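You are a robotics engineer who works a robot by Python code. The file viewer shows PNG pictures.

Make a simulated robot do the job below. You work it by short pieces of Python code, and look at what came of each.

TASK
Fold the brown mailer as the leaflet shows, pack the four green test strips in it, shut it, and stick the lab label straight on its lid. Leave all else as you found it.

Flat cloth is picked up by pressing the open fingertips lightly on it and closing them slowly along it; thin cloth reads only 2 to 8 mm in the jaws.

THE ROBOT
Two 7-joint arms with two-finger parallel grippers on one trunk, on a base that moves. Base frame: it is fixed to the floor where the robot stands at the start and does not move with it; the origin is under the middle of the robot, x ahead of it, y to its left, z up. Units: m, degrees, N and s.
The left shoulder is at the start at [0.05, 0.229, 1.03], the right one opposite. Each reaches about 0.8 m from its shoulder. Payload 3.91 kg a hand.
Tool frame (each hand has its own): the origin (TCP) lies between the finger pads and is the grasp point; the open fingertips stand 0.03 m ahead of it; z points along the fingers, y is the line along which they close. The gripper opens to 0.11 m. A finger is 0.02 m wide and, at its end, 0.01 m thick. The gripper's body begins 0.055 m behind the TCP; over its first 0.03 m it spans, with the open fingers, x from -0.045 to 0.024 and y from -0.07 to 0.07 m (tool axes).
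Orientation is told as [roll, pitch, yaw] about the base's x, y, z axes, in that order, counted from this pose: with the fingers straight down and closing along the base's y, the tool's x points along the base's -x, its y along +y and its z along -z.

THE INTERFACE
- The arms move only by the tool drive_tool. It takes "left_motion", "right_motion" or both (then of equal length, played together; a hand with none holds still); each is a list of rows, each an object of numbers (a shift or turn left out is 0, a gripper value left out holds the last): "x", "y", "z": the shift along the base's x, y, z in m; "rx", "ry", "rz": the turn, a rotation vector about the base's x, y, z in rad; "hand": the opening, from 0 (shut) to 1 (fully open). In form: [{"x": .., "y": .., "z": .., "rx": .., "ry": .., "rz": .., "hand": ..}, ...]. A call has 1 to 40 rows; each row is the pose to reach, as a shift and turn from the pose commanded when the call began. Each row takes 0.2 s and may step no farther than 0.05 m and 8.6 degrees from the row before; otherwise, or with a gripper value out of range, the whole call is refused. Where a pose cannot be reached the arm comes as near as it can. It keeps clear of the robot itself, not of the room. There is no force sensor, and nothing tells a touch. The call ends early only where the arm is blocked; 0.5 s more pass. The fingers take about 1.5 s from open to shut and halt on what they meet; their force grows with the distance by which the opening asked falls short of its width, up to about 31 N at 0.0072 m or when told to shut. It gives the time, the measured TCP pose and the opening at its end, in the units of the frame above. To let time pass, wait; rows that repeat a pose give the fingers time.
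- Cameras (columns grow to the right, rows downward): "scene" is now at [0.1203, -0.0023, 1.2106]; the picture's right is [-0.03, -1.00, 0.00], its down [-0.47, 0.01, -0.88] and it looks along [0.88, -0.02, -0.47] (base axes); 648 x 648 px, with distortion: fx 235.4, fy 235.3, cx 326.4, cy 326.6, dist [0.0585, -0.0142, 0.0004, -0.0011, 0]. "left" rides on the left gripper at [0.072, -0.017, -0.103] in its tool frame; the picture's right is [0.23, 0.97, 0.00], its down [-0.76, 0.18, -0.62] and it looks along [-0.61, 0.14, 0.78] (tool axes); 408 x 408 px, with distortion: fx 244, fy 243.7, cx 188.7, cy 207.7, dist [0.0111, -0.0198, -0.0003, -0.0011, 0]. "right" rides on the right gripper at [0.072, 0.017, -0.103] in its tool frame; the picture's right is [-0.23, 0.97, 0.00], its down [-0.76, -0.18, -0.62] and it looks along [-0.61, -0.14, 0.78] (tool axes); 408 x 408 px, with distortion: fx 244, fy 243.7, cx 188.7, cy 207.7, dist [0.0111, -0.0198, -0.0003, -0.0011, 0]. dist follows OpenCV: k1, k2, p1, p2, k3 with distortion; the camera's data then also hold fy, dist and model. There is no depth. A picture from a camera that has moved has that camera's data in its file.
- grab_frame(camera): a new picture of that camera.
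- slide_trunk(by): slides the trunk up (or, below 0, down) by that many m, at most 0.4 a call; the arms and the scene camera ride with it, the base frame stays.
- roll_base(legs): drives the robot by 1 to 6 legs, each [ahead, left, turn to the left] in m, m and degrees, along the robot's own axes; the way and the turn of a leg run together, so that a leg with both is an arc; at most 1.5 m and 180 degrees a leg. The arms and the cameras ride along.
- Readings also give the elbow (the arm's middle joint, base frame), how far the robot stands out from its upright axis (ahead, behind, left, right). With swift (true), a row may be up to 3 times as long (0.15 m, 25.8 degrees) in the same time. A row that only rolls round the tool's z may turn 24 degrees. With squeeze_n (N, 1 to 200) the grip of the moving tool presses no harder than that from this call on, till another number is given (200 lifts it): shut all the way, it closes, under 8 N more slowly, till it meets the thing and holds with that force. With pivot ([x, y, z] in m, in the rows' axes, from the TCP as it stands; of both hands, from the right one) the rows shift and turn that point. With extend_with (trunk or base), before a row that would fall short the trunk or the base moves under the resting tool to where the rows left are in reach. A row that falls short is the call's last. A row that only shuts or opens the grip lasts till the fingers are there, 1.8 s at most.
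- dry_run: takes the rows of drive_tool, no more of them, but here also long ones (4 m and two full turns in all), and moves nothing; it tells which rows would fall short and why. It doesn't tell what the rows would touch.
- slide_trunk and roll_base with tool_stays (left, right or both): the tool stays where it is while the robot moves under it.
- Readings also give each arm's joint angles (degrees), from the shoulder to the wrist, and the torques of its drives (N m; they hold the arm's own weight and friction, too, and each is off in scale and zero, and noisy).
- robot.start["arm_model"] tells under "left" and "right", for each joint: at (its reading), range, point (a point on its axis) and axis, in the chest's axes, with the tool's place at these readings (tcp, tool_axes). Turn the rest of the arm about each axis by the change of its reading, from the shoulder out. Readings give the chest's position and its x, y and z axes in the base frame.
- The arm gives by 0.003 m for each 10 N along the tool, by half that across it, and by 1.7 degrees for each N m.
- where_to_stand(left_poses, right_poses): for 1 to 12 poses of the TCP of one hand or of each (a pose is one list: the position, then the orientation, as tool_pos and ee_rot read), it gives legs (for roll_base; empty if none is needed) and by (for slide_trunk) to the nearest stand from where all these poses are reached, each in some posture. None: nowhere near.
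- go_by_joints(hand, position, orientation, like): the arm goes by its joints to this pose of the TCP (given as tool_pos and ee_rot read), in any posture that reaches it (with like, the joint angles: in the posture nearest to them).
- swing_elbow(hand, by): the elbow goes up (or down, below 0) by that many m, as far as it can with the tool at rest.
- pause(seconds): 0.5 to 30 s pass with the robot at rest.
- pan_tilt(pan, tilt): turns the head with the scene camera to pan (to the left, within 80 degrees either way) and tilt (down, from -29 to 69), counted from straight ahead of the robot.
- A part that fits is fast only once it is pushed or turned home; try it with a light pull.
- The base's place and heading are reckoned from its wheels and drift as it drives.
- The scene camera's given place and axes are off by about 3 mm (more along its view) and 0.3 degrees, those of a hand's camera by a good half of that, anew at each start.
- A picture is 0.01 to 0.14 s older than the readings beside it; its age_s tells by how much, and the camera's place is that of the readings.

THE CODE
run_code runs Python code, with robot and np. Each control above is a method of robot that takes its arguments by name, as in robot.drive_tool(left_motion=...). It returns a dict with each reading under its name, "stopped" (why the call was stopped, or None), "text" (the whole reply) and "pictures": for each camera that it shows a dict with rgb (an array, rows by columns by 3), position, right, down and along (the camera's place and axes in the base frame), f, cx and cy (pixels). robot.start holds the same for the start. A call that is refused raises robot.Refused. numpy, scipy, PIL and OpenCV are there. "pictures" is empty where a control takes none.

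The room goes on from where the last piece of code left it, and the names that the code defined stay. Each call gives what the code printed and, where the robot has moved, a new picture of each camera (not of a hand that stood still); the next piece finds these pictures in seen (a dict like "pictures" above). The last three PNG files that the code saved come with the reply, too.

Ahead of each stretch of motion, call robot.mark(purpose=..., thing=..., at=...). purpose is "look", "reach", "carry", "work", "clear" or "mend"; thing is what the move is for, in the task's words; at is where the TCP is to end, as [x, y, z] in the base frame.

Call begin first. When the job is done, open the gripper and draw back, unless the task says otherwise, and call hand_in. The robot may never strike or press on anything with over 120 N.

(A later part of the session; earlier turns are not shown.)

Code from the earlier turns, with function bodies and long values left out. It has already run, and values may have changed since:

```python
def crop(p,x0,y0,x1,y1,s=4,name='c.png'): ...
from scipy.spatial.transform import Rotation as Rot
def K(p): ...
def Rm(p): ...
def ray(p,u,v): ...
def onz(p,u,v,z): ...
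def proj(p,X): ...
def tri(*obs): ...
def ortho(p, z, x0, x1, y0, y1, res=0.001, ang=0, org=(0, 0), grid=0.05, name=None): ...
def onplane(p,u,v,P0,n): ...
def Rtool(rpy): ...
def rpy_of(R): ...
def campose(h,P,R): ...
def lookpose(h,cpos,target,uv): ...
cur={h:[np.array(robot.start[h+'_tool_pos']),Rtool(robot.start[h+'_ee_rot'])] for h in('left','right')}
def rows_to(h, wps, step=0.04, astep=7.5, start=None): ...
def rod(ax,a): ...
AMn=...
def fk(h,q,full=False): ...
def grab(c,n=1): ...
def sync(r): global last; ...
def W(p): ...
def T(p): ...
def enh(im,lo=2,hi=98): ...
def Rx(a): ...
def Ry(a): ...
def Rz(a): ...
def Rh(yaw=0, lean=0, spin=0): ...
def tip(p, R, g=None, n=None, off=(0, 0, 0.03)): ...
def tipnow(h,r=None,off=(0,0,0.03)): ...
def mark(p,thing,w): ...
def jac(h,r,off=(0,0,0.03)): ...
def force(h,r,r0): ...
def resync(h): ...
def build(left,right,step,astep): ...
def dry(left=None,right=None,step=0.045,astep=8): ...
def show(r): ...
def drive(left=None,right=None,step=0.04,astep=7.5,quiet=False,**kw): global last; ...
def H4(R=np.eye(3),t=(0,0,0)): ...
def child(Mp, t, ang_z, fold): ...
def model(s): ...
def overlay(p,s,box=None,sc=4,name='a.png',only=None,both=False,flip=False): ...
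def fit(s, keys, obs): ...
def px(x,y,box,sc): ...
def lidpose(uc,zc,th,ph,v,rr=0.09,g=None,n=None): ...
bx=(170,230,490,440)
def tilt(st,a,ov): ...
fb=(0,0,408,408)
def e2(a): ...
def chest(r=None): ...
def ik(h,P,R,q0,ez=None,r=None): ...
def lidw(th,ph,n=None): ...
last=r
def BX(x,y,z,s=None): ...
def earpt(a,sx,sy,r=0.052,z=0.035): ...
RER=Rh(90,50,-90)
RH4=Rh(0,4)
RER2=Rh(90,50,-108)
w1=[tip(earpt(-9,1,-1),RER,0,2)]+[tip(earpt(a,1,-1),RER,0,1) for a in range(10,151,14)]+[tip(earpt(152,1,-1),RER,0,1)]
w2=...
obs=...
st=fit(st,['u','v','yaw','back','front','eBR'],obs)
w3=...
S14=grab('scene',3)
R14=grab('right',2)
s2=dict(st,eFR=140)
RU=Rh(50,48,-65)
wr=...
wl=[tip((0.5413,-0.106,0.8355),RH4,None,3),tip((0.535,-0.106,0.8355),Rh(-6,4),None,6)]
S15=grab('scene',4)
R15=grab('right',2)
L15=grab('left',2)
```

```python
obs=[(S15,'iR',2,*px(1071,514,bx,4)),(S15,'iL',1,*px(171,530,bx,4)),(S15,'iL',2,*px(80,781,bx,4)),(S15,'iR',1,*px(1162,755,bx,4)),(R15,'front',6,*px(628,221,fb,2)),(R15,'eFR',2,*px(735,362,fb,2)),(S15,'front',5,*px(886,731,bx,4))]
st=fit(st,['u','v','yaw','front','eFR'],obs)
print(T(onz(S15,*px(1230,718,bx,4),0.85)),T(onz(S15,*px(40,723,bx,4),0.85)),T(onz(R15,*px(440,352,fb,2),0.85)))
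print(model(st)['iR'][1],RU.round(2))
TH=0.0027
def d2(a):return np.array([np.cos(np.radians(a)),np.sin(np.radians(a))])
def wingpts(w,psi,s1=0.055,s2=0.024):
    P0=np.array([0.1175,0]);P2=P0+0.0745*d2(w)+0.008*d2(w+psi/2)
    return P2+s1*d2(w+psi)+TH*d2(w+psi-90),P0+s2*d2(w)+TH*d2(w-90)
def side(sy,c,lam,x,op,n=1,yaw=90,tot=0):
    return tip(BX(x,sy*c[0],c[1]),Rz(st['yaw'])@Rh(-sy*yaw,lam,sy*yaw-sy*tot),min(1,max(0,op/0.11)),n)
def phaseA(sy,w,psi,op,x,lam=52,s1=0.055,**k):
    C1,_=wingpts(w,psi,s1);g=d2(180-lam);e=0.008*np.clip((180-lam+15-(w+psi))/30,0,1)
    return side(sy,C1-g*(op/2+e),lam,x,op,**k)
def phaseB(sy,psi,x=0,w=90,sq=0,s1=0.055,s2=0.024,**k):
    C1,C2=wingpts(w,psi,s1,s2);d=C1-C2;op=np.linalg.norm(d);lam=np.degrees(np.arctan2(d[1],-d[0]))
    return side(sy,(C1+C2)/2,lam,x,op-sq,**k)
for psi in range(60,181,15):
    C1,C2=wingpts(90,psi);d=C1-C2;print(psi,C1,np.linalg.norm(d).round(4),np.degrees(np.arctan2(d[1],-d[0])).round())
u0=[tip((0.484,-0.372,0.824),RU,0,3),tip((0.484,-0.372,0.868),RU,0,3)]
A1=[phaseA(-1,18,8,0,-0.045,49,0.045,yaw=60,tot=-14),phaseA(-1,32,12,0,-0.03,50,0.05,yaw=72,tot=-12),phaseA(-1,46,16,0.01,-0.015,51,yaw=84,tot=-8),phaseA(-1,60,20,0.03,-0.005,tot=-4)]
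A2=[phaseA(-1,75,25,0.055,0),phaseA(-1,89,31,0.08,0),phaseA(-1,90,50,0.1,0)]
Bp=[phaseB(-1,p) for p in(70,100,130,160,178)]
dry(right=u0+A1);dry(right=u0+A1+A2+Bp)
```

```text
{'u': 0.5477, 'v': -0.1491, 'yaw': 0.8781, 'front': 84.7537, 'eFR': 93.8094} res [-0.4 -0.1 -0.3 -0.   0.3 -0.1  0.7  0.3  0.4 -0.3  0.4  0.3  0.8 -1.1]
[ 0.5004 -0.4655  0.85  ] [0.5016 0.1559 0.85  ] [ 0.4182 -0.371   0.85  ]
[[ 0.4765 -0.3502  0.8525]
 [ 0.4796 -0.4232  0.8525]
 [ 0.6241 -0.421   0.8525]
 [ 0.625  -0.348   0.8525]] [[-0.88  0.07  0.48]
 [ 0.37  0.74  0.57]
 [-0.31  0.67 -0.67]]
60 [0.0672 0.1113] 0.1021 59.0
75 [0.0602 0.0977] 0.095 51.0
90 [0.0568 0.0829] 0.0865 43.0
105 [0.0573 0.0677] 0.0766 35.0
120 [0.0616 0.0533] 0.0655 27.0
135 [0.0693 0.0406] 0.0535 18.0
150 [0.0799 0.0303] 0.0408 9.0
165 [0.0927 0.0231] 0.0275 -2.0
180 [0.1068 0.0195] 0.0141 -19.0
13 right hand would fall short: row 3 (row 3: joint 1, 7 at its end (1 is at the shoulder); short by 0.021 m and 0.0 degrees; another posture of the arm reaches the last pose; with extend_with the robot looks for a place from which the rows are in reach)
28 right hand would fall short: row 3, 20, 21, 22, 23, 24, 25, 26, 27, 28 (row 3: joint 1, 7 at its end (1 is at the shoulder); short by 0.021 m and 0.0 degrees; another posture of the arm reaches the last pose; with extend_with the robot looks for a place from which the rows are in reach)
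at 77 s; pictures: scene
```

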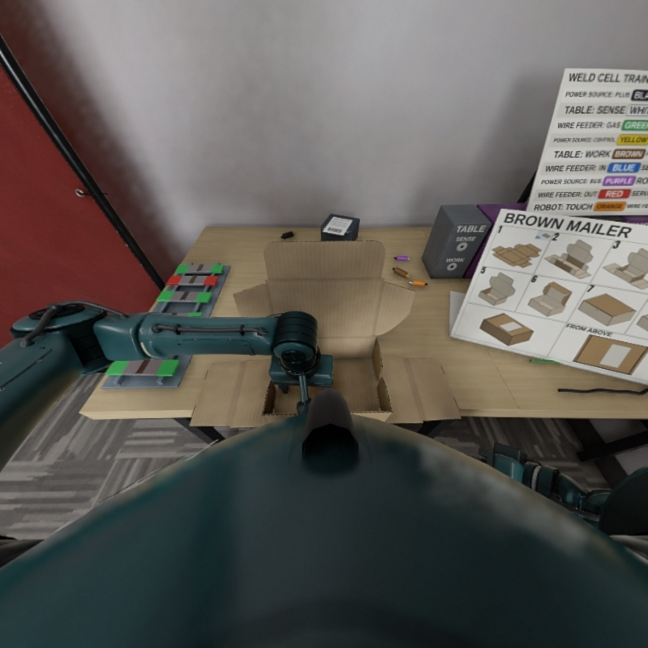

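```python
print(last['text'])
def swivel_trace(h,P,R,q0,sign,n=30):
    out=[];q=np.array(q0,float);rng=AMn[h]['rng'];c,C=chest();Pc=C.T@(P-c);Rc=C.T@R;prev=None
    for k in range(n):
        for it in range(4):
            p,Rq,pts,axs=fk(h,q,True);J=np.vstack([np.cross(axs,p-pts).T,axs.T])
            e=np.concatenate([Pc-p,Rot.from_matrix(Rc@Rq.T).as_rotvec()]);q=q+np.degrees(np.linalg.pinv(J)@e)
        out.append((q.copy(),T(C@pts[3]+c)))
        nv=np.linalg.svd(J)[2][-1]
        nv=nv*(np.sign(nv[0])*sign if prev is None else np.sign(nv@prev));prev=nv;q=q+nv*12
    return out
for q,e in swivel_trace('right',*cur['right'],last['right_joint angles'],1,26)[::2]:print(q.round(),e)
```

```text
time: 77.1
left_tool_pos: [0.5485, 0.0164, 0.883]
left_ee_rot: [-0.2, -5.1, 8.7]
left_opening: 0.0808
left_joint angles: [64.7, 25.5, -90.0, 117.6, 59.9, -90.6, 87.7]
left_joint torques: [-2.41, 0.4, -7.21, -0.66, 1.47, 0.65, -0.6]
left_elbow: [0.4589, 0.3081, 1.0758]
right_tool_pos: [0.4899, -0.2896, 0.8469]
right_ee_rot: [45.5, -18.2, -9.8]
right_opening: 0.0
right_joint angles: [-65.6, 107.9, -15.6, 136.0, -74.2, -33.3, -172.9]
right_joint torques: [4.18, 2.83, 1.27, 3.87, -0.14, -0.51, -0.27]
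right_elbow: [0.4848, -0.5783, 1.2171]
left joints allow a turn about the tool's z of: [270.0, -110.0]
right joints allow a turn about the tool's z of: [350.0, 0.0]
trunk travel left (down, up): [-0.421, 0.082]
robot x, y, heading: [0.2319, -0.0967, 12.5]
stands out: [0.379, 0.295, 0.397, 0.597]
chest position: [0.2301, -0.0983, 1.199]
chest axes: [[0.9754, 0.2204, 0.0018], [-0.2204, 0.9754, 0.0], [-0.0017, -0.0004, 1.0]]
head pan, tilt: [-0.1, 49.9]
[ -68.  107.  -14.  136.  -73.  -33. -175.] [ 0.3363 -0.6751  1.214 ]
[ -54.   98.  -23.  136.  -71.  -23. -181.] [ 0.2882 -0.6852  1.2047]
[ -37.   95.  -38.  136.  -69.  -20. -185.] [ 0.2698 -0.6869  1.2   ]
[ -19.   93.  -55.  136.  -68.  -18. -187.] [ 0.2613 -0.6873  1.1977]
[  -2.   93.  -71.  136.  -67.  -17. -188.] [ 0.2559 -0.6874  1.1961]
[  15.   93.  -88.  136.  -66.  -17. -189.] [ 0.2514 -0.6874  1.1947]
[  32.   93. -105.  136.  -65.  -16. -191.] [ 0.2471 -0.6874  1.1934]
[  49.   93. -121.  136.  -64.  -15. -192.] [ 0.242  -0.6872  1.1918]
[  66.   94. -138.  136.  -62.  -13. -195.] [ 0.2347 -0.6869  1.1894]
[  82.   96. -153.  136.  -56.  -11. -202.] [ 0.2218 -0.6857  1.1849]
[  92.  100. -161.  136.  -44.   -8. -215.] [ 0.2047 -0.6833  1.1784]
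[  96.  102. -164.  136.  -28.   -7. -232.] [ 0.192  -0.6807  1.1732]
[  99.  104. -165.  136.  -12.   -6. -250.] [ 0.1828 -0.6784  1.1691]
at 77 s; pictures: none, as the robot has not moved
```

```python
def trace(h,wps,q0=None,step=0.04,astep=8):
    # least-motion joint path
    q=np.array(q0 if q0 is not None else last[h+'_joint angles'],float);out=[]
    rows,_=rows_to(h,wps,step,astep);P0,R0_=cur[h]
    for rw in rows:
        P=P0+[rw['x'],rw['y'],rw['z']];R=Rot.from_rotvec([rw['rx'],rw['ry'],rw['rz']]).as_matrix()@R0_
        q,e,pts=ik(h,P,R,q);out.append((q.round(),round(e,1),pts[3].round(2)))
    return out
for yw,ln,tt in[(50,48,-45),(70,45,-35),(50,38,-40),(85,45,-30)]:
    RU2=Rh(yw,ln,-yw+tt)
    u0=[tip((0.44,-0.372,0.825),RU2,0,2),tip((0.484,-0.372,0.824),RU2,0,2),tip((0.484,-0.372,0.868),RU2,0,2)]
    A1=[phaseA(-1,18,8,0,-0.045,49,0.045,yaw=(yw*2+90)/3,tot=tt*0.8),phaseA(-1,32,12,0,-0.03,50,0.05,yaw=(yw+180)/3,tot=tt*0.6),phaseA(-1,46,16,0.01,-0.015,51,yaw=88,tot=tt*0.4),phaseA(-1,60,20,0.03,-0.005,tot=tt*0.25)]
    A2=[phaseA(-1,75,25,0.055,0,tot=-4),phaseA(-1,89,31,0.08,0),phaseA(-1,90,50,0.1,0)]
    print(yw,ln,tt);dry(right=u0+A1+A2+Bp[:4])
```

```text
50 48 -45
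27 right hand would fall short: row 6, 22, 23, 24, 25, 26, 27 (row 6: joint 1 at its end (1 is at the shoulder); short by 0.012 m and 0.0 degrees; another posture of the arm reaches the last pose; with extend_with the robot looks for a place from which the rows are in reach)
70 45 -35
25 right hand would fall short: row 20, 21, 22, 23, 24, 25 (row 20: joint 2, 5 at its end (1 is at the shoulder); short by 0.005 m and 8.0 degrees; another posture of the arm reaches the last pose; with extend_with the robot looks for a place from which the rows are in reach)
50 38 -40
27 every row is in reach
85 45 -30
25 right hand would fall short: row 20, 21, 22, 23, 24, 25 (row 20: joint 2, 5 at its end (1 is at the shoulder); short by 0.005 m and 8.0 degrees; another posture of the arm reaches the last pose; with extend_with the robot looks for a place from which the rows are in reach)
at 77 s; pictures: scene
```

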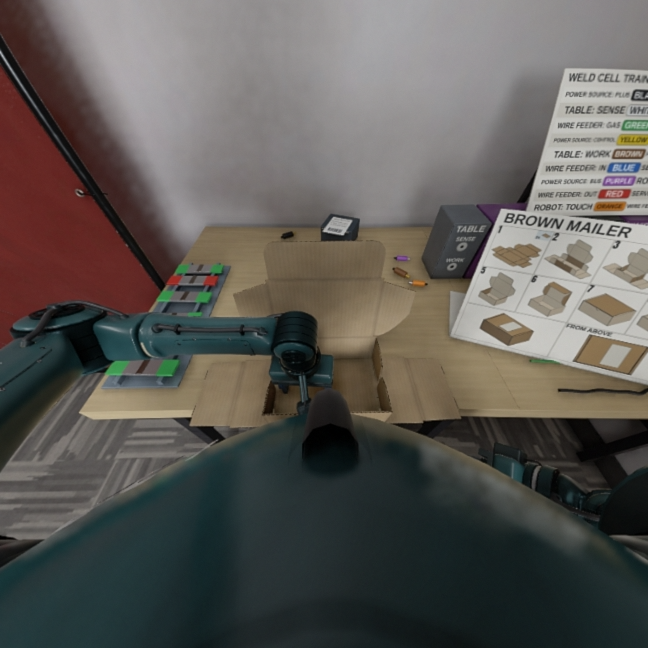

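```python
def fingerpts(R,op=0):
    # outline points of both fingers relative to the tip centre (table frame)
    P=[]
    for sg in(1,-1):
        for z,t in[(0,0.009),(-0.024,0.01),(-0.026,0.019),(-0.05,0.02),(-0.075,0.021)]:
            for x in(-0.01,0.01):
                for y in(op/2,op/2+t):P.append(R@[x,sg*y,z])
    return np.array(P)
for yw,ln,tt in[(50,38,-40),(40,42,-45),(30,42,-55),(35,45,-55),(25,45,-65),(45,42,-45)]:
    RU2=Rh(yw,ln,-yw+tt);F=fingerpts(RU2)
    prof=[(round(F[np.abs(F[:,2]-z)<0.012][:,0].max(),3) if (np.abs(F[:,2]-z)<0.012).any() else None) for z in(0,0.03,0.05,0.07)]
    u0=[tip((0.44,-0.372,0.81),RU2,0,2),tip((0.484,-0.372,0.80),RU2,0,2),tip((0.484,-0.368,0.868),RU2,0,3)]
    A1=[phaseA(-1,30,10,0,-0.04,45,0.045,yaw=(yw+90)/2,tot=tt*0.7),phaseA(-1,46,16,0.01,-0.015,49,yaw=80,tot=tt*0.4),phaseA(-1,60,20,0.03,-0.005,tot=tt*0.2)]
    A2=[phaseA(-1,75,25,0.055,0,tot=-4),phaseA(-1,89,31,0.08,0),phaseA(-1,90,50,0.1,0)]
    print(yw,ln,tt,prof);dry(right=u0+A1+A2+Bp[:4])
```

```text
50 38 -40 [np.float64(0.012), np.float64(0.007), np.float64(-0.002), np.float64(-0.011)]
28 right hand would fall short: row 1, 2, 3, 4, 5, 6 (row 1: joint 1, 7 at its end (1 is at the shoulder); short by 0.006 m and 7.0 degrees; another posture of the arm reaches the last pose; with extend_with the robot looks for a place from which the rows are in reach)
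40 42 -45 [np.float64(0.011), np.float64(0.003), np.float64(-0.009), np.float64(-0.021)]
28 right hand would fall short: row 1, 2, 3, 4, 5, 6, 7 (row 1: joint 1, 7 at its end (1 is at the shoulder); short by 0.006 m and 7.0 degrees; another posture of the arm reaches the last pose; with extend_with the robot looks for a place from which the rows are in reach)
30 42 -55 [np.float64(0.011), np.float64(0.002), np.float64(-0.011), np.float64(-0.025)]
30 right hand would fall short: row 1, 2, 3, 4, 5, 6, 7, 8, 9, 10, 11 (row 1: joint 1, 7 at its end (1 is at the shoulder); short by 0.005 m and 8.0 degrees; another posture of the arm reaches the last pose; with extend_with the robot looks for a place from which the rows are in reach)
35 45 -55 [np.float64(0.011), np.float64(0.002), np.float64(-0.012), np.float64(-0.026)]
30 right hand would fall short: row 1, 2, 3, 4, 5, 6, 7, 8, 9, 10 (row 1: joint 1, 7 at its end (1 is at the shoulder); short by 0.005 m and 7.0 degrees; another posture of the arm reaches the last pose; with extend_with the robot looks for a place from which the rows are in reach)
25 45 -65 [np.float64(0.01), np.float64(-0.0), np.float64(-0.015), np.float64(-0.03)]
33 right hand would fall short: row 1, 2, 3, 4, 5, 6, 7, 8, 9, 10, 11, 12, 13 (row 1: joint 1, 7 at its end (1 is at the shoulder); short by 0.005 m and 8.0 degrees; another posture of the arm reaches the last pose; with extend_with the robot looks for a place from which the rows are in reach)
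45 42 -45 [np.float64(0.012), np.float64(0.005), np.float64(-0.006), np.float64(-0.017)]
28 right hand would fall short: row 1, 2, 3, 4, 5, 6, 7 (row 1: joint 1, 7 at its end (1 is at the shoulder); short by 0.004 m and 4.0 degrees; another posture of the arm reaches the last pose; with extend_with the robot looks for a place from which the rows are in reach)
at 77 s; pictures: scene
```

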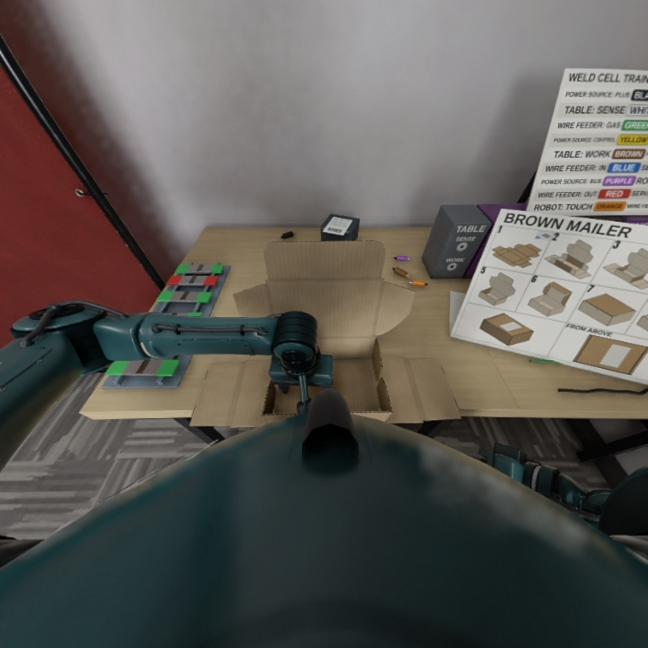

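```python
def spinw(P,yw0,ln0,sp0,yw1,ln1,sp1,n):
    return [tip(P[0]+(np.array(P[1])-P[0])*i/n,Rh(yw0+(yw1-yw0)*i/n,ln0+(ln1-ln0)*i/n,sp0+(sp1-sp0)*i/n),0,1) for i in range(1,n+1)]
RU3=Rh(38,45,0)
p0=np.array([0.425,-0.372,0.825])
sp=spinw((p0,p0),50,48,-65,50,48,-360,6)
u0=[tip((0.445,-0.372,0.815),RU3,0),tip((0.484,-0.372,0.812),RU3,0),tip((0.484,-0.368,0.868),RU3,0)]
A1=[phaseA(-1,30,10,0,-0.04,47,0.045,yaw=60,tot=25),phaseA(-1,46,16,0.01,-0.015,49,yaw=80,tot=10),phaseA(-1,60,20,0.03,-0.005,tot=3)]
A2=[phaseA(-1,75,25,0.055,0),phaseA(-1,89,31,0.08,0),phaseA(-1,90,50,0.1,0)]
for wp in(sp,sp+u0,sp+u0+A1+A2+Bp[:4]):
    rows,_=rows_to('right',[w[:3] for w in wp],0.05,55);print(len(rows),robot.dry_run(right_motion=rows)['text'])
print(fingerpts(RU3)[:,0].max())
```

```text
6 right hand would fall short: row 4, 5, 6 (row 4: joint 1, 7 at its end (1 is at the shoulder); short by 0.001 m and 165.0 degrees; another posture of the arm reaches the last pose; with extend_with the robot looks for a place from which the rows are in reach)
10 right hand would fall short: row 4, 5, 6, 7, 8, 9, 10 (row 4: joint 1, 7 at its end (1 is at the shoulder); short by 0.001 m and 165.0 degrees; another posture of the arm reaches the last pose; with extend_with the robot looks for a place from which the rows are in reach)
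21 right hand would fall short: row 4, 5, 6, 7, 8, 9, 10, 20, 21 (row 4: joint 1, 7 at its end (1 is at the shoulder); short by 0.001 m and 165.0 degrees; another posture of the arm reaches the last pose; with extend_with the robot looks for a place from which the rows are in reach)
0.011113030753163273
at 77 s; pictures: scene
```

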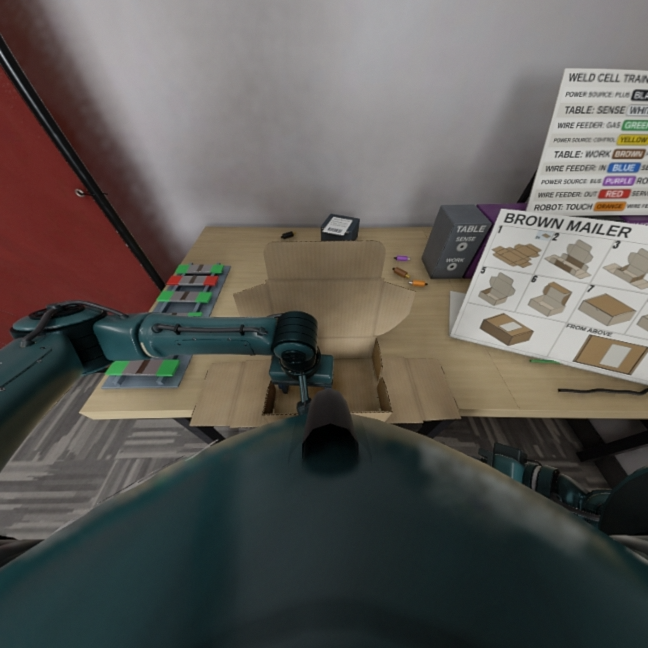

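```python
_rows_to=rows_to
def rows_to(h,wps,step=0.04,astep=7.5,start=None):
    rows,e=_rows_to(h,wps,step,astep,start);prev=np.zeros(3)
    for rw in rows:
        r=np.array([rw['rx'],rw['ry'],rw['rz']]);a=np.linalg.norm(r)
        if a>1e-6:
            r=min((r/a*(a+k*2*np.pi) for k in(-1,0,1)),key=lambda c:np.linalg.norm(c-prev))
        rw.update(rx=float(r[0]),ry=float(r[1]),rz=float(r[2]));prev=r
    return rows,e
for tot in(-300,-330,-360):
    sp=spinw((p0,p0),50,48,-65,50,48,tot,6)
    rows,_=rows_to('right',[w[:3] for w in sp],0.05,55);print(tot,len(rows),robot.dry_run(right_motion=rows)['text'])
for wp in(sp+u0,sp+u0+A1+A2+Bp[:4]):
    rows,_=rows_to('right',[w[:3] for w in wp],0.05,55);print(len(rows),robot.dry_run(right_motion=rows)['text'])
for q,e,el in trace('right',sp+u0+A1+A2+Bp[:4],None,0.05,55):print(q,e,el)
```

```text
-300 6 every row is in reach
-330 6 every row is in reach
-360 6 every row is in reach
10 every row is in reach
21 right hand would fall short: row 20, 21 (row 20: joint 2, 7 at its end (1 is at the shoulder); short by 0.01 m and 144.0 degrees; another posture of the arm reaches the last pose; with extend_with the robot looks for a place from which the rows are in reach)
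[ -59.  100.  -19.  136.  -72.  -26. -130.] 0.0 [ 0.3  -0.68  1.21]
[-52.  97. -24. 136. -71. -23. -83.] 0.0 [ 0.29 -0.69  1.2 ]
[-47.  96. -29. 136. -70. -22. -36.] 0.0 [ 0.28 -0.69  1.2 ]
[-43.  95. -33. 136. -70. -21.  13.] 0.0 [ 0.27 -0.69  1.2 ]
[-39.  95. -36. 136. -69. -20.  61.] 0.0 [ 0.27 -0.69  1.2 ]
[-35.  95. -39. 136. -69. -20. 110.] 0.0 [ 0.27 -0.69  1.2 ]
[-30.  86. -42. 138. -38. -27.  84.] 0.0 [ 0.25 -0.69  1.16]
[-18.  83. -44. 135. -18. -24.  68.] 0.0 [ 0.25 -0.68  1.14]
[-18.  88. -43. 140. -17. -26.  71.] 0.0 [ 0.26 -0.69  1.17]
[-16.  93. -43. 144. -17. -27.  75.] 1.7 [ 0.26 -0.69  1.2 ]
[-16. 103. -35. 141.  -3. -11.  83.] 0.0 [ 0.28 -0.68  1.25]
[-18. 110. -28. 136.   4.   6.  92.] 0.0 [ 0.3  -0.67  1.29]
[-34. 127.  -8. 125.  17.  29. 117.] 0.0 [ 0.37 -0.63  1.34]
[-42. 135.  -1. 120.  23.  38. 128.] 0.0 [ 0.41 -0.6   1.35]
[-46. 138.   5. 121.  27.  34. 131.] 0.0 [ 0.43 -0.58  1.35]
[-52. 139.  12. 122.  30.  28. 129.] 0.0 [ 0.45 -0.58  1.33]
[-57. 139.  16. 122.  31.  24. 128.] 0.0 [ 0.46 -0.58  1.31]
[-64. 139.  21. 120.  32.  22. 125.] 0.0 [ 0.47 -0.58  1.29]
[-60. 147.  24. 123.  -3.   9. 169.] 0.0 [ 0.49 -0.54  1.32]
[-57. 147.  17. 126. -10.   6. 172.] 71.0 [ 0.48 -0.54  1.33]
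[-54. 147.  10. 127. -14.   4. 172.] 152.9 [ 0.47 -0.54  1.34]
at 77 s; pictures: scene
```

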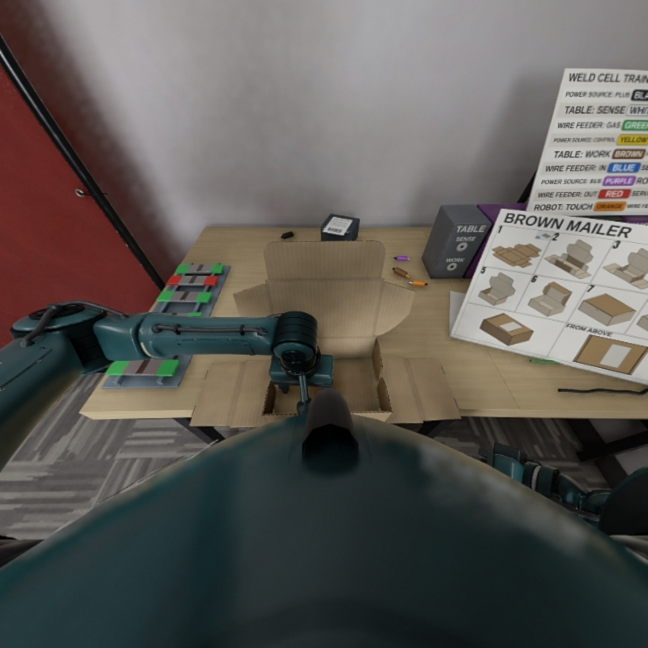

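```python
wt=tip((0.425,-0.372,0.82),RU3,0)
qc=np.array(last['right_joint angles'])
for like in([20,75,-80,138,-20,-35,75],[30,70,-90,138,-20,-40,75],[10,80,-70,138,-20,-30,75]):
    qt,e,pts=ik('right',wt[0],wt[1],np.array(like,float));print(qt.round(),e,pts[3])
    c,C=chest()
    for s in np.linspace(0,1,7):
        P,R,pts,_=fk('right',qc+(qt-qc)*s,True)
        print('   ',T(c+C@(P+R@[0,0,0.03])).round(3),'cam',T(c+C@(P+R@[0.085,0.017,-0.115])).round(3),'el',T(c+C@pts[3]).round(2))
sv=cur['right'];cur['right']=[wt[0],wt[1]]
qt,e,pts=ik('right',wt[0],wt[1],np.array([20,75,-80,138,-20,-35,75.]))
for q,e,el in trace('right',u0+A1+A2+Bp[:4],qt,0.05,55):print(q,e,el)
cur['right']=sv
```

```text
[ 11.  89. -88. 140. -47. -31.  92.] 0.00362669010535431 [ 0.2548 -0.6866  1.1762]
    [ 0.426 -0.375  0.827] cam [ 0.284 -0.414  0.909] el [ 0.34 -0.67  1.22]
    [ 0.43  -0.399  0.828] cam [ 0.327 -0.395  0.961] el [ 0.32 -0.68  1.23]
    [ 0.431 -0.413  0.827] cam [ 0.387 -0.426  0.99 ] el [ 0.29 -0.68  1.23]
    [ 0.429 -0.416  0.826] cam [ 0.417 -0.49   0.977] el [ 0.27 -0.69  1.22]
    [ 0.428 -0.409  0.823] cam [ 0.394 -0.537  0.929] el [ 0.26 -0.69  1.21]
    [ 0.426 -0.394  0.821] cam [ 0.337 -0.525  0.878] el [ 0.25 -0.69  1.19]
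    [ 0.425 -0.372  0.82 ] cam [ 0.286 -0.459  0.862] el [ 0.25 -0.69  1.18]
[ 21.  89. -98. 140. -47. -31.  92.] 0.003650694120987329 [ 0.2554 -0.6866  1.1763]
    [ 0.426 -0.375  0.827] cam [ 0.284 -0.414  0.909] el [ 0.34 -0.67  1.22]
    [ 0.43  -0.402  0.828] cam [ 0.327 -0.397  0.962] el [ 0.31 -0.68  1.23]
    [ 0.431 -0.418  0.828] cam [ 0.387 -0.429  0.991] el [ 0.29 -0.68  1.23]
    [ 0.429 -0.421  0.826] cam [ 0.415 -0.493  0.978] el [ 0.27 -0.69  1.22]
    [ 0.428 -0.412  0.824] cam [ 0.392 -0.539  0.929] el [ 0.26 -0.69  1.21]
    [ 0.426 -0.395  0.821] cam [ 0.336 -0.525  0.878] el [ 0.25 -0.69  1.19]
    [ 0.425 -0.372  0.82 ] cam [ 0.286 -0.459  0.862] el [ 0.26 -0.69  1.18]
[  1.  89. -78. 140. -47. -31.  92.] 0.0036274532385388663 [ 0.2542 -0.6866  1.176 ]
    [ 0.426 -0.375  0.827] cam [ 0.284 -0.414  0.909] el [ 0.34 -0.67  1.22]
    [ 0.43  -0.396  0.827] cam [ 0.327 -0.394  0.961] el [ 0.32 -0.68  1.23]
    [ 0.43  -0.409  0.827] cam [ 0.387 -0.423  0.99 ] el [ 0.3  -0.68  1.23]
    [ 0.43  -0.412  0.825] cam [ 0.418 -0.487  0.976] el [ 0.28 -0.69  1.22]
    [ 0.428 -0.406  0.823] cam [ 0.395 -0.534  0.928] el [ 0.26 -0.69  1.21]
    [ 0.427 -0.392  0.821] cam [ 0.338 -0.524  0.878] el [ 0.26 -0.69  1.19]
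    [ 0.425 -0.372  0.82 ] cam [ 0.286 -0.459  0.862] el [ 0.25 -0.69  1.18]
[ 14.  88. -86. 138. -41. -29.  88.] 0.0 [ 0.26 -0.69  1.17]
[ 20.  85. -84. 135. -26. -26.  79.] 0.0 [ 0.27 -0.68  1.15]
[ 22.  89. -83. 140. -20. -26.  74.] 0.0 [ 0.26 -0.69  1.17]
[ 21.  92. -79. 144. -13. -26.  70.] 1.7 [ 0.26 -0.69  1.19]
[  3.  99. -52. 141.  22. -12.  55.] 0.0 [ 0.26 -0.69  1.23]
[-21. 113. -26. 136.  27.   7.  70.] 0.0 [ 0.31 -0.67  1.3 ]
[-37. 136. -11. 125.  35.  32. 101.] 0.0 [ 0.4  -0.6   1.36]
[-43. 144.  -6. 120.  37.  43. 115.] 0.0 [ 0.44 -0.56  1.37]
[-45. 147.  -1. 121.  42.  39. 118.] 0.0 [ 0.45 -0.55  1.37]
[-50. 147.   6. 122.  45.  33. 116.] 0.0 [ 0.46 -0.54  1.35]
[-55. 147.  11. 122.  48.  29. 114.] 0.0 [ 0.48 -0.54  1.33]
[-61. 146.  15. 120.  49.  27. 111.] 0.0 [ 0.49 -0.55  1.31]
[-60. 147.  24. 123.  -3.   9. 169.] 0.0 [ 0.49 -0.54  1.32]
[-57. 147.  17. 126. -10.   6. 172.] 71.0 [ 0.48 -0.54  1.33]
[-54. 147.  10. 127. -14.   4. 172.] 152.9 [ 0.47 -0.54  1.34]
at 77 s; pictures: none, as the robot has not moved
```

```python
mark('mend','right side wall of the mailer',wt)
r=robot.go_by_joints(hand='right',position=[float(x) for x in wt[0]],orientation=[float(x) for x in rpy_of(wt[1])],like=[15,89,-92,140,-47,-31,92])
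last=r;cur['right']=[wt[0],wt[1]];show(r);print(T(r['right_elbow']))
u0=[tip((0.484,-0.372,0.812),RU3,0,3),tip((0.484,-0.366,0.868),RU3,0,3)]
A1=[phaseA(-1,30,10,0,-0.04,45,0.045,yaw=58,tot=25),phaseA(-1,46,16,0.01,-0.015,45,yaw=76,tot=10),phaseA(-1,60,20,0.03,-0.005,47,yaw=86,tot=3)]
dry(right=u0+A1);dry(right=u0+A1+A2+Bp[:4])
```

```text
t 83.5 stopped None
  left tip [ 0.5404 -0.1077  0.853 ] cmd [ 0.535  -0.106   0.8355] open 0.0808 q [64.4, 25.4, -90.2, 117.3, 59.6, -90.3, 87.1] tau [-2.15, 0.87, -6.7, -0.81, 1.26, 0.89, -0.48]
  right tip [ 0.4253 -0.3707  0.82  ] cmd [ 0.425 -0.372  0.82 ] open 0.0 q [-15.2, 88.7, -61.8, 139.5, -46.9, -30.9, 91.0] tau [1.62, 6.65, 1.8, 4.64, -0.23, -0.25, -0.24]
[ 0.2532 -0.6847  1.1743]
14 every row is in reach
26 right hand would fall short: row 21, 22, 23, 24, 25, 26 (row 21: joint 2, 7 at its end (1 is at the shoulder); short by 0.004 m and 5.0 degrees; another posture of the arm reaches the last pose; with extend_with the robot looks for a place from which the rows are in reach)
at 84 s; pictures: scene, right
```

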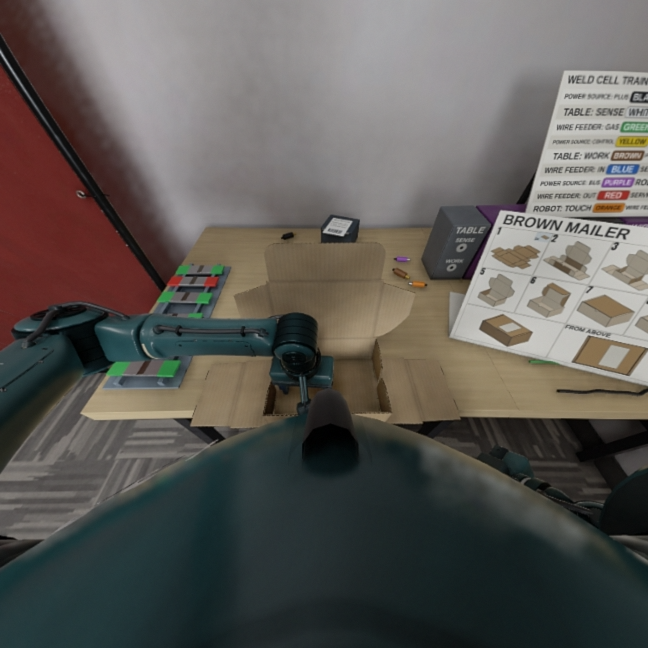

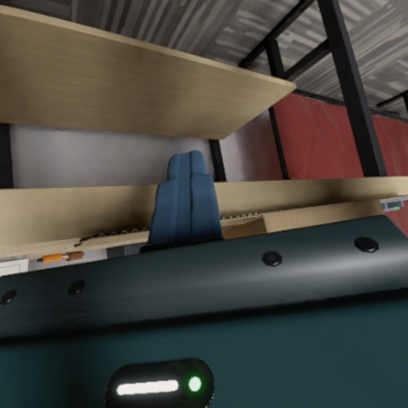

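```python
for ez in(1.16,1.10):
    q=np.array(last['right_joint angles']);print(ez)
    for w in [wt]+u0+A1+A2+Bp[:4]:
        q,e,pts=ik('right',w[0],w[1],q,ez);print(q.round(),round(e,1),pts[3].round(2),pts[5].round(2))
for l1,l2,l3 in[(40,36,38),(36,32,36)]:
    A1=[phaseA(-1,30,10,0,-0.04,l1,0.045,yaw=58,tot=25),phaseA(-1,46,16,0.01,-0.015,l2,yaw=76,tot=10),phaseA(-1,60,20,0.03,-0.005,l3,yaw=86,tot=3)]
    A2=[phaseA(-1,75,25,0.055,0,44),phaseA(-1,89,31,0.08,0,48),phaseA(-1,90,50,0.1,0,50)]
    dry(right=u0+A1+A2+Bp[:4])
```

```text
1.16
[-66.  81.  -8. 139. -38. -25.  77.] 0.1 [ 0.21 -0.68  1.16] [ 0.3  -0.47  0.98]
[ 16.  84. -80. 134. -26. -26.  78.] 0.1 [ 0.27 -0.68  1.15] [ 0.36 -0.47  0.97]
[  89.   92. -147.  144.  -10.  -27.   66.] 0.6 [ 0.25 -0.69  1.19] [ 0.36 -0.46  1.02]
[ 115.  104. -145.  137.   88.  -34.   -2.] 0.0 [ 0.2  -0.68  1.16] [ 0.43 -0.51  1.07]
[-12.  83.  -5. 129. 109. -48.  13.] 0.1 [ 0.26 -0.69  1.16] [ 0.5  -0.51  1.11]
[ 43.  80. -58. 124. 116. -52.  22.] 0.0 [ 0.31 -0.68  1.16] [ 0.54 -0.5   1.11]
[ 62.  75. -80. 121. 123. -47.  22.] 0.0 [ 0.34 -0.67  1.16] [ 0.55 -0.47  1.09]
[ 70.  71. -92. 122. 120. -41.  26.] 0.0 [ 0.36 -0.66  1.16] [ 0.55 -0.44  1.08]
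[ 73.  67. -99. 122. 119. -36.  26.] 0.0 [ 0.38 -0.66  1.16] [ 0.55 -0.43  1.07]
[  76.   64. -106.  120.  122.  -31.   22.] 0.0 [ 0.4  -0.65  1.16] [ 0.55 -0.42  1.05]
[  78.   58. -103.  123.   92.  -41.   56.] 0.0 [ 0.43 -0.63  1.16] [ 0.55 -0.37  1.08]
[  80.   49. -102.  124.   79.  -58.   74.] 0.0 [ 0.46 -0.6   1.16] [ 0.55 -0.32  1.09]
[  81.   37. -102.  121.   75.  -77.   84.] 0.0 [ 0.51 -0.55  1.16] [ 0.55 -0.26  1.1 ]
1.1
[-66.  75.  -5. 139. -27. -22.  64.] 2.8 [ 0.18 -0.68  1.15] [ 0.3  -0.47  0.97]
[-46.  67. -10. 134.  15. -23.  24.] 0.0 [ 0.17 -0.66  1.1 ] [ 0.36 -0.47  0.97]
[-55.  61.   8. 144.  33. -33.   8.] 0.6 [ 0.14 -0.65  1.1 ] [ 0.36 -0.46  1.02]
[-46.  64.  23. 137.  84. -47.  -4.] 0.0 [ 0.17 -0.66  1.1 ] [ 0.43 -0.51  1.07]
[-14.  71.   2. 129. 101. -60.  16.] 0.0 [ 0.25 -0.67  1.1 ] [ 0.5  -0.51  1.11]
[ 12.  71. -22. 124. 107. -63.  27.] 0.0 [ 0.29 -0.67  1.1 ] [ 0.54 -0.5   1.11]
[ 26.  69. -40. 121. 112. -59.  29.] 0.0 [ 0.32 -0.66  1.1 ] [ 0.55 -0.47  1.09]
[ 37.  67. -54. 122. 108. -53.  33.] 0.0 [ 0.34 -0.66  1.1 ] [ 0.55 -0.44  1.08]
[ 42.  65. -62. 122. 106. -48.  34.] 0.0 [ 0.36 -0.65  1.1 ] [ 0.55 -0.43  1.07]
[ 46.  64. -71. 120. 107. -43.  31.] 0.0 [ 0.37 -0.65  1.1 ] [ 0.55 -0.42  1.05]
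[ 54.  58. -75. 123.  86. -54.  55.] 0.0 [ 0.4  -0.63  1.1 ] [ 0.55 -0.37  1.08]
[ 61.  49. -80. 124.  74. -70.  70.] 0.0 [ 0.44 -0.6   1.1 ] [ 0.55 -0.32  1.09]
[ 66.  38. -85. 121.  69. -89.  81.] 0.0 [ 0.49 -0.55  1.1 ] [ 0.55 -0.26  1.1 ]
26 right hand would fall short: row 21, 22, 23, 24, 25, 26 (row 21: joint 2, 7 at its end (1 is at the shoulder); short by 0.004 m and 5.0 degrees; another posture of the arm reaches the last pose; with extend_with the robot looks for a place from which the rows are in reach)
27 right hand would fall short: row 7, 22, 23, 24, 25, 26, 27 (row 7: joint 4 at its end (1 is at the shoulder); short by 0.022 m and 8.0 degrees; another posture of the arm reaches the last pose; with extend_with the robot looks for a place from which the rows are in reach)
at 84 s; pictures: scene
```

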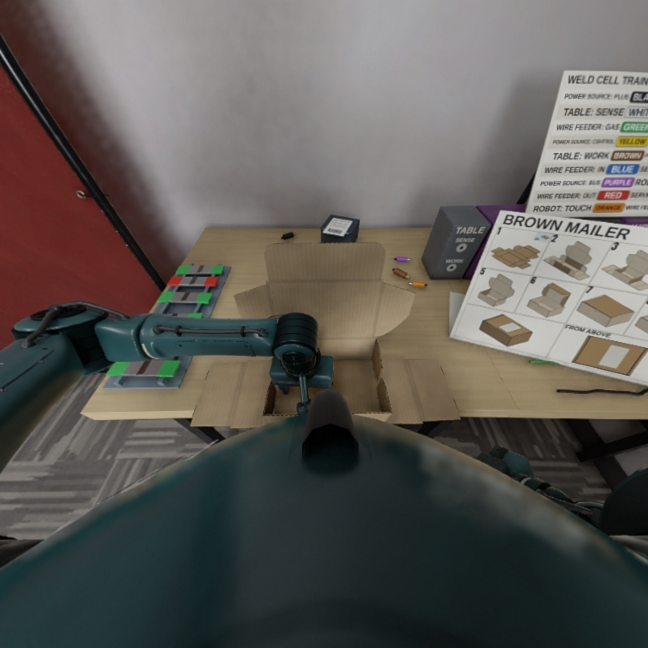

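```python
wr=[tip((0.484,-0.372,0.812),RU3,0,3),tip((0.484,-0.37,0.864),Rh(40,47,0),0,4),tip((0.505,-0.368,0.872),Rh(48,47,-8),0,2)]
mark('work','right side wall of the mailer',wr[-1])
r=drive(right=wr,left=[tip((0.539,-0.107,0.8355),Rh(-4.5,4),None,2)])
print(T(r['right_elbow']))
S16=grab('scene',3);R16=grab('right',2)
s2=dict(st,wR=18,sR=3,iR=3)
overlay(S16,s2,bx,4);overlay(R16,s2,None,2,'c.png')
```

```text
t 85.9 stopped None
  left tip [ 0.5424 -0.1072  0.8549] cmd [ 0.539  -0.107   0.8355] open 0.0803 q [64.3, 25.4, -89.9, 116.7, 59.7, -90.4, 87.6] tau [-1.39, 0.62, -6.15, -1.26, 0.79, 1.04, -0.2]
  right tip [ 0.5042 -0.3687  0.874 ] cmd [ 0.505 -0.368  0.872] open 0.0 q [-7.1, 93.7, -44.8, 138.1, 4.6, -12.5, 59.8] tau [5.4, 6.66, 5.46, 3.21, -0.14, 0.24, -0.2]
[ 0.2691 -0.6879  1.205 ]
at 86 s; pictures: scene, right, a.png, c.png
```

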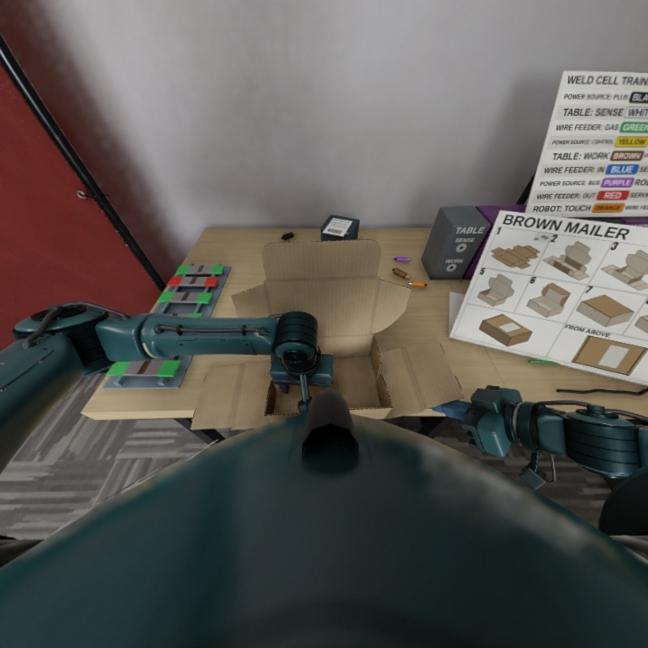

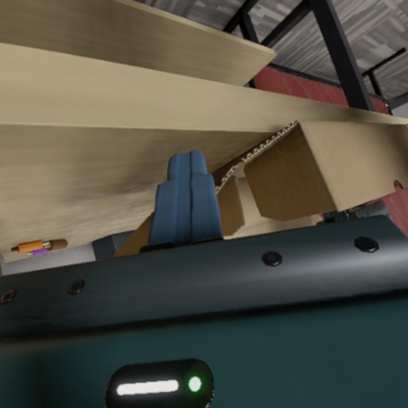

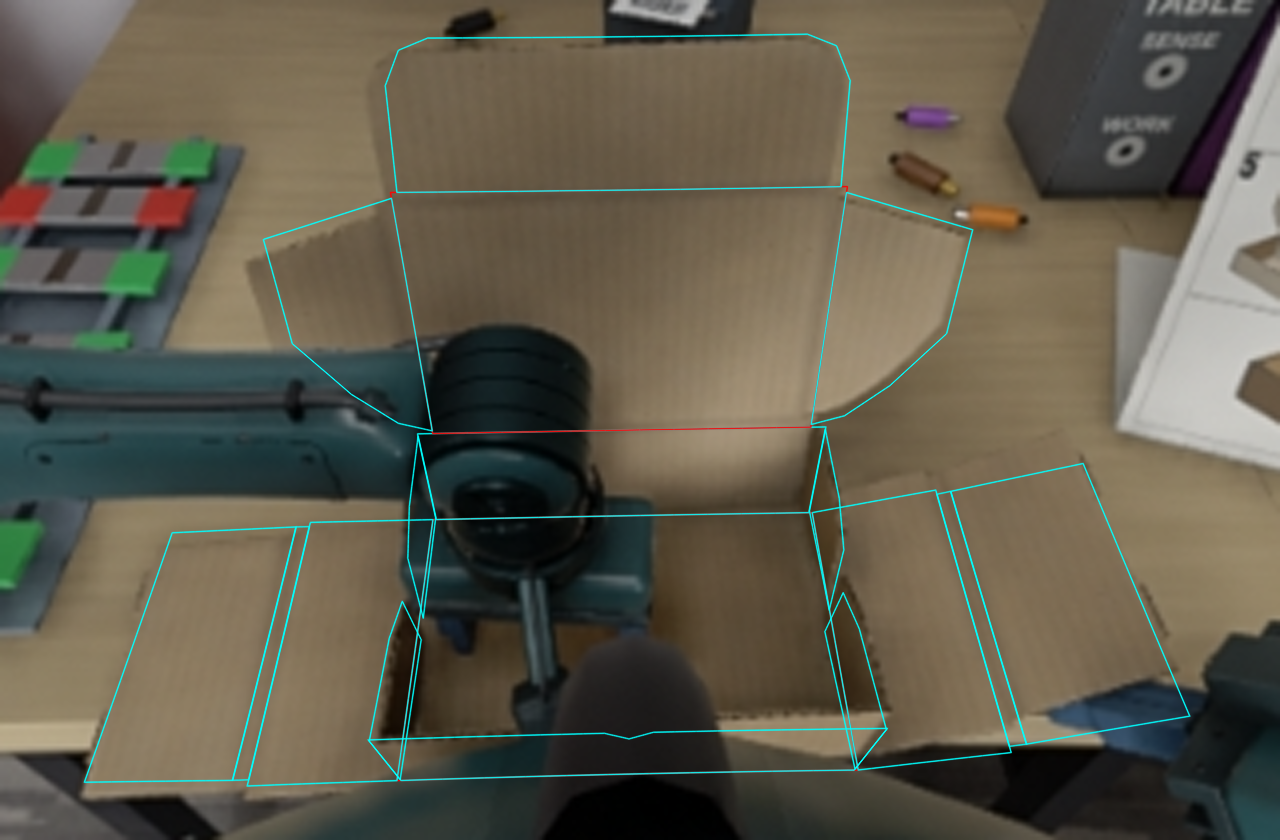

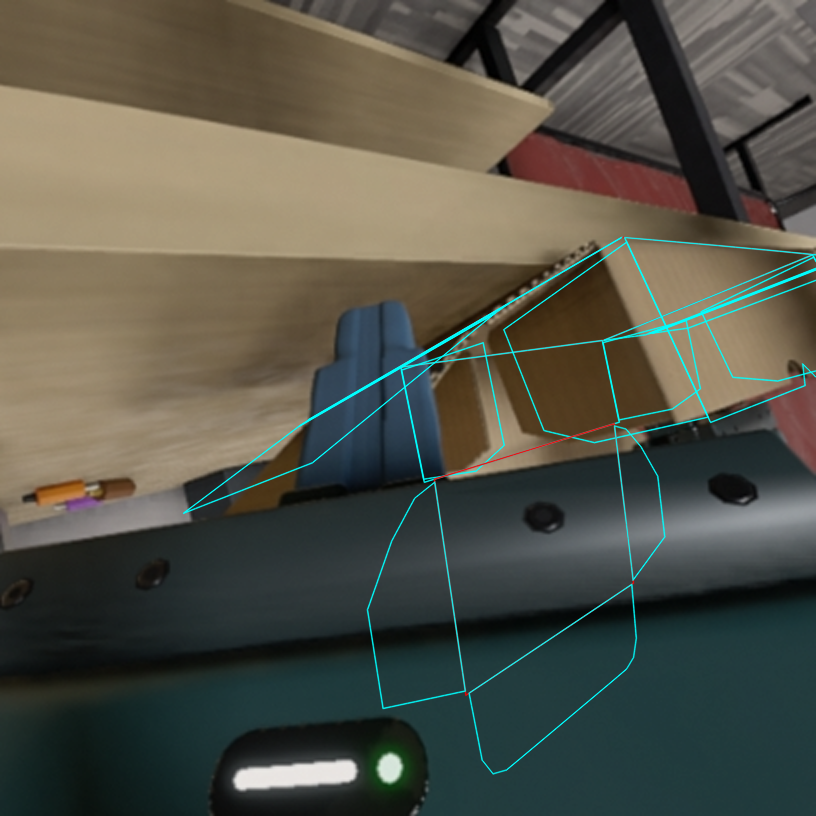

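```python
obs=[(S16,'iL',1,*px(165,545,bx,4)),(S16,'iL',2,*px(82,797,bx,4)),(S16,'iR',2,*px(1060,433,bx,4)),(S16,'iR',1,*px(1178,670,bx,4)),(R16,'front',6,*px(600,243,fb,2)),(S16,'front',5,*px(878,713,bx,4)),(S16,'wR',2,*px(922,472,bx,4))]
s2=fit(s2,['u','v','yaw','wR','iR','front'],obs)
st.update(u=s2['u'],v=s2['v'],yaw=s2['yaw'])
r=robot.swing_elbow(hand='right',by=-0.09);last=r;show(r);print(T(r['right_elbow']))
A1=[tip((0.512,-0.382,0.895),Rh(75,50,-55),0,4),phaseA(-1,40,13,0,-0.025,50,yaw=88,tot=6,n=2),phaseA(-1,52,17,0.012,-0.012,50,tot=0),phaseA(-1,64,21,0.032,-0.003,50)]
A2=[phaseA(-1,76,25,0.055,0,50,n=2),phaseA(-1,88,31,0.08,0,51,n=2),phaseA(-1,90,48,0.1,0,52,n=2)]
Bp=[phaseB(-1,p) for p in(70,100,130,160,178)]
dry(right=A1+A2+Bp[:4])
```

```text
{'u': 0.5512, 'v': -0.1476, 'yaw': 3.193, 'wR': 19.9016, 'iR': 11.583, 'front': 84.2462} res [-1.1 -0.4 -0.   0.1  0.6 -1.  -0.3  1.1  1.3  2.6  2.4 -0.5  0.2  0.1]
t 89.0 stopped None
  left tip [ 0.5427 -0.1074  0.8549] cmd [ 0.539  -0.107   0.8355] open 0.0803 q [65.2, 25.3, -89.1, 117.4, 61.0, -91.4, 87.9] tau [-0.77, 1.35, -5.77, -0.81, 0.96, 0.82, -0.31]
  right tip [ 0.5057 -0.3679  0.8714] cmd [ 0.505 -0.368  0.872] open 0.0 q [59.6, 93.8, -108.5, 139.2, 23.1, -13.5, 40.2] tau [3.82, 3.43, 4.54, 3.95, -0.18, 0.47, -0.17]
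[ 0.2463 -0.6871  1.1905]
25 every row is in reach
at 89 s; pictures: scene
```

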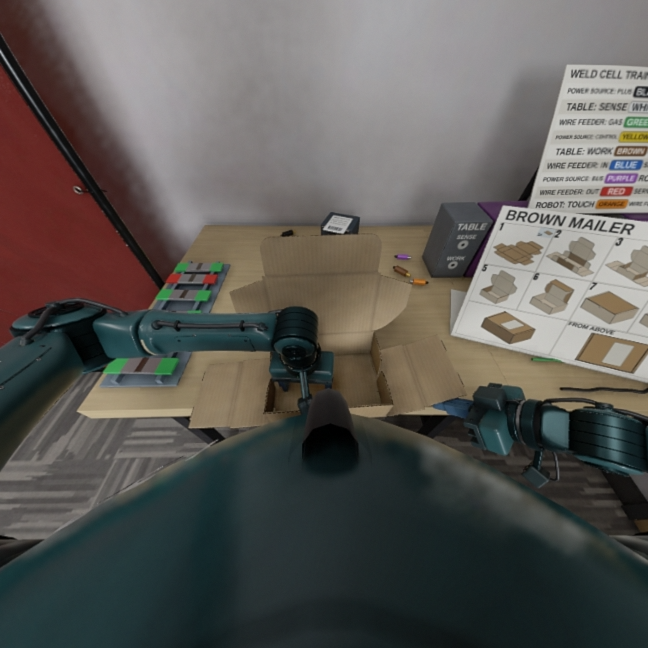

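```python
mark('work','right side wall of the mailer',A1[-1])
r=drive(right=A1)
print(T(r['right_elbow']))
S16=grab('scene',3);R16=grab('right',2)
s2=dict(st,wR=64,sR=10,iR=11)
overlay(S16,s2,bx,4);overlay(R16,s2,None,2,'c.png')
```

```text
t 91.8 stopped None
  left tip [ 0.546  -0.1077  0.8533] cmd [ 0.539  -0.107   0.8355] open 0.0804 q [65.1, 25.2, -89.1, 117.2, 60.4, -91.4, 88.5] tau [-2.83, 1.03, -7.31, -0.01, 1.92, 0.57, -0.5]
  right tip [ 0.555  -0.3234  0.9638] cmd [ 0.558  -0.3227  0.9633] open 0.032 q [65.3, 76.8, -79.9, 118.8, 125.2, -54.4, 19.6] tau [7.17, 2.98, 5.6, 1.98, 0.83, 0.11, -0.27]
[ 0.3358 -0.6717  1.1583]
at 92 s; pictures: scene, right, a.png, c.png
```

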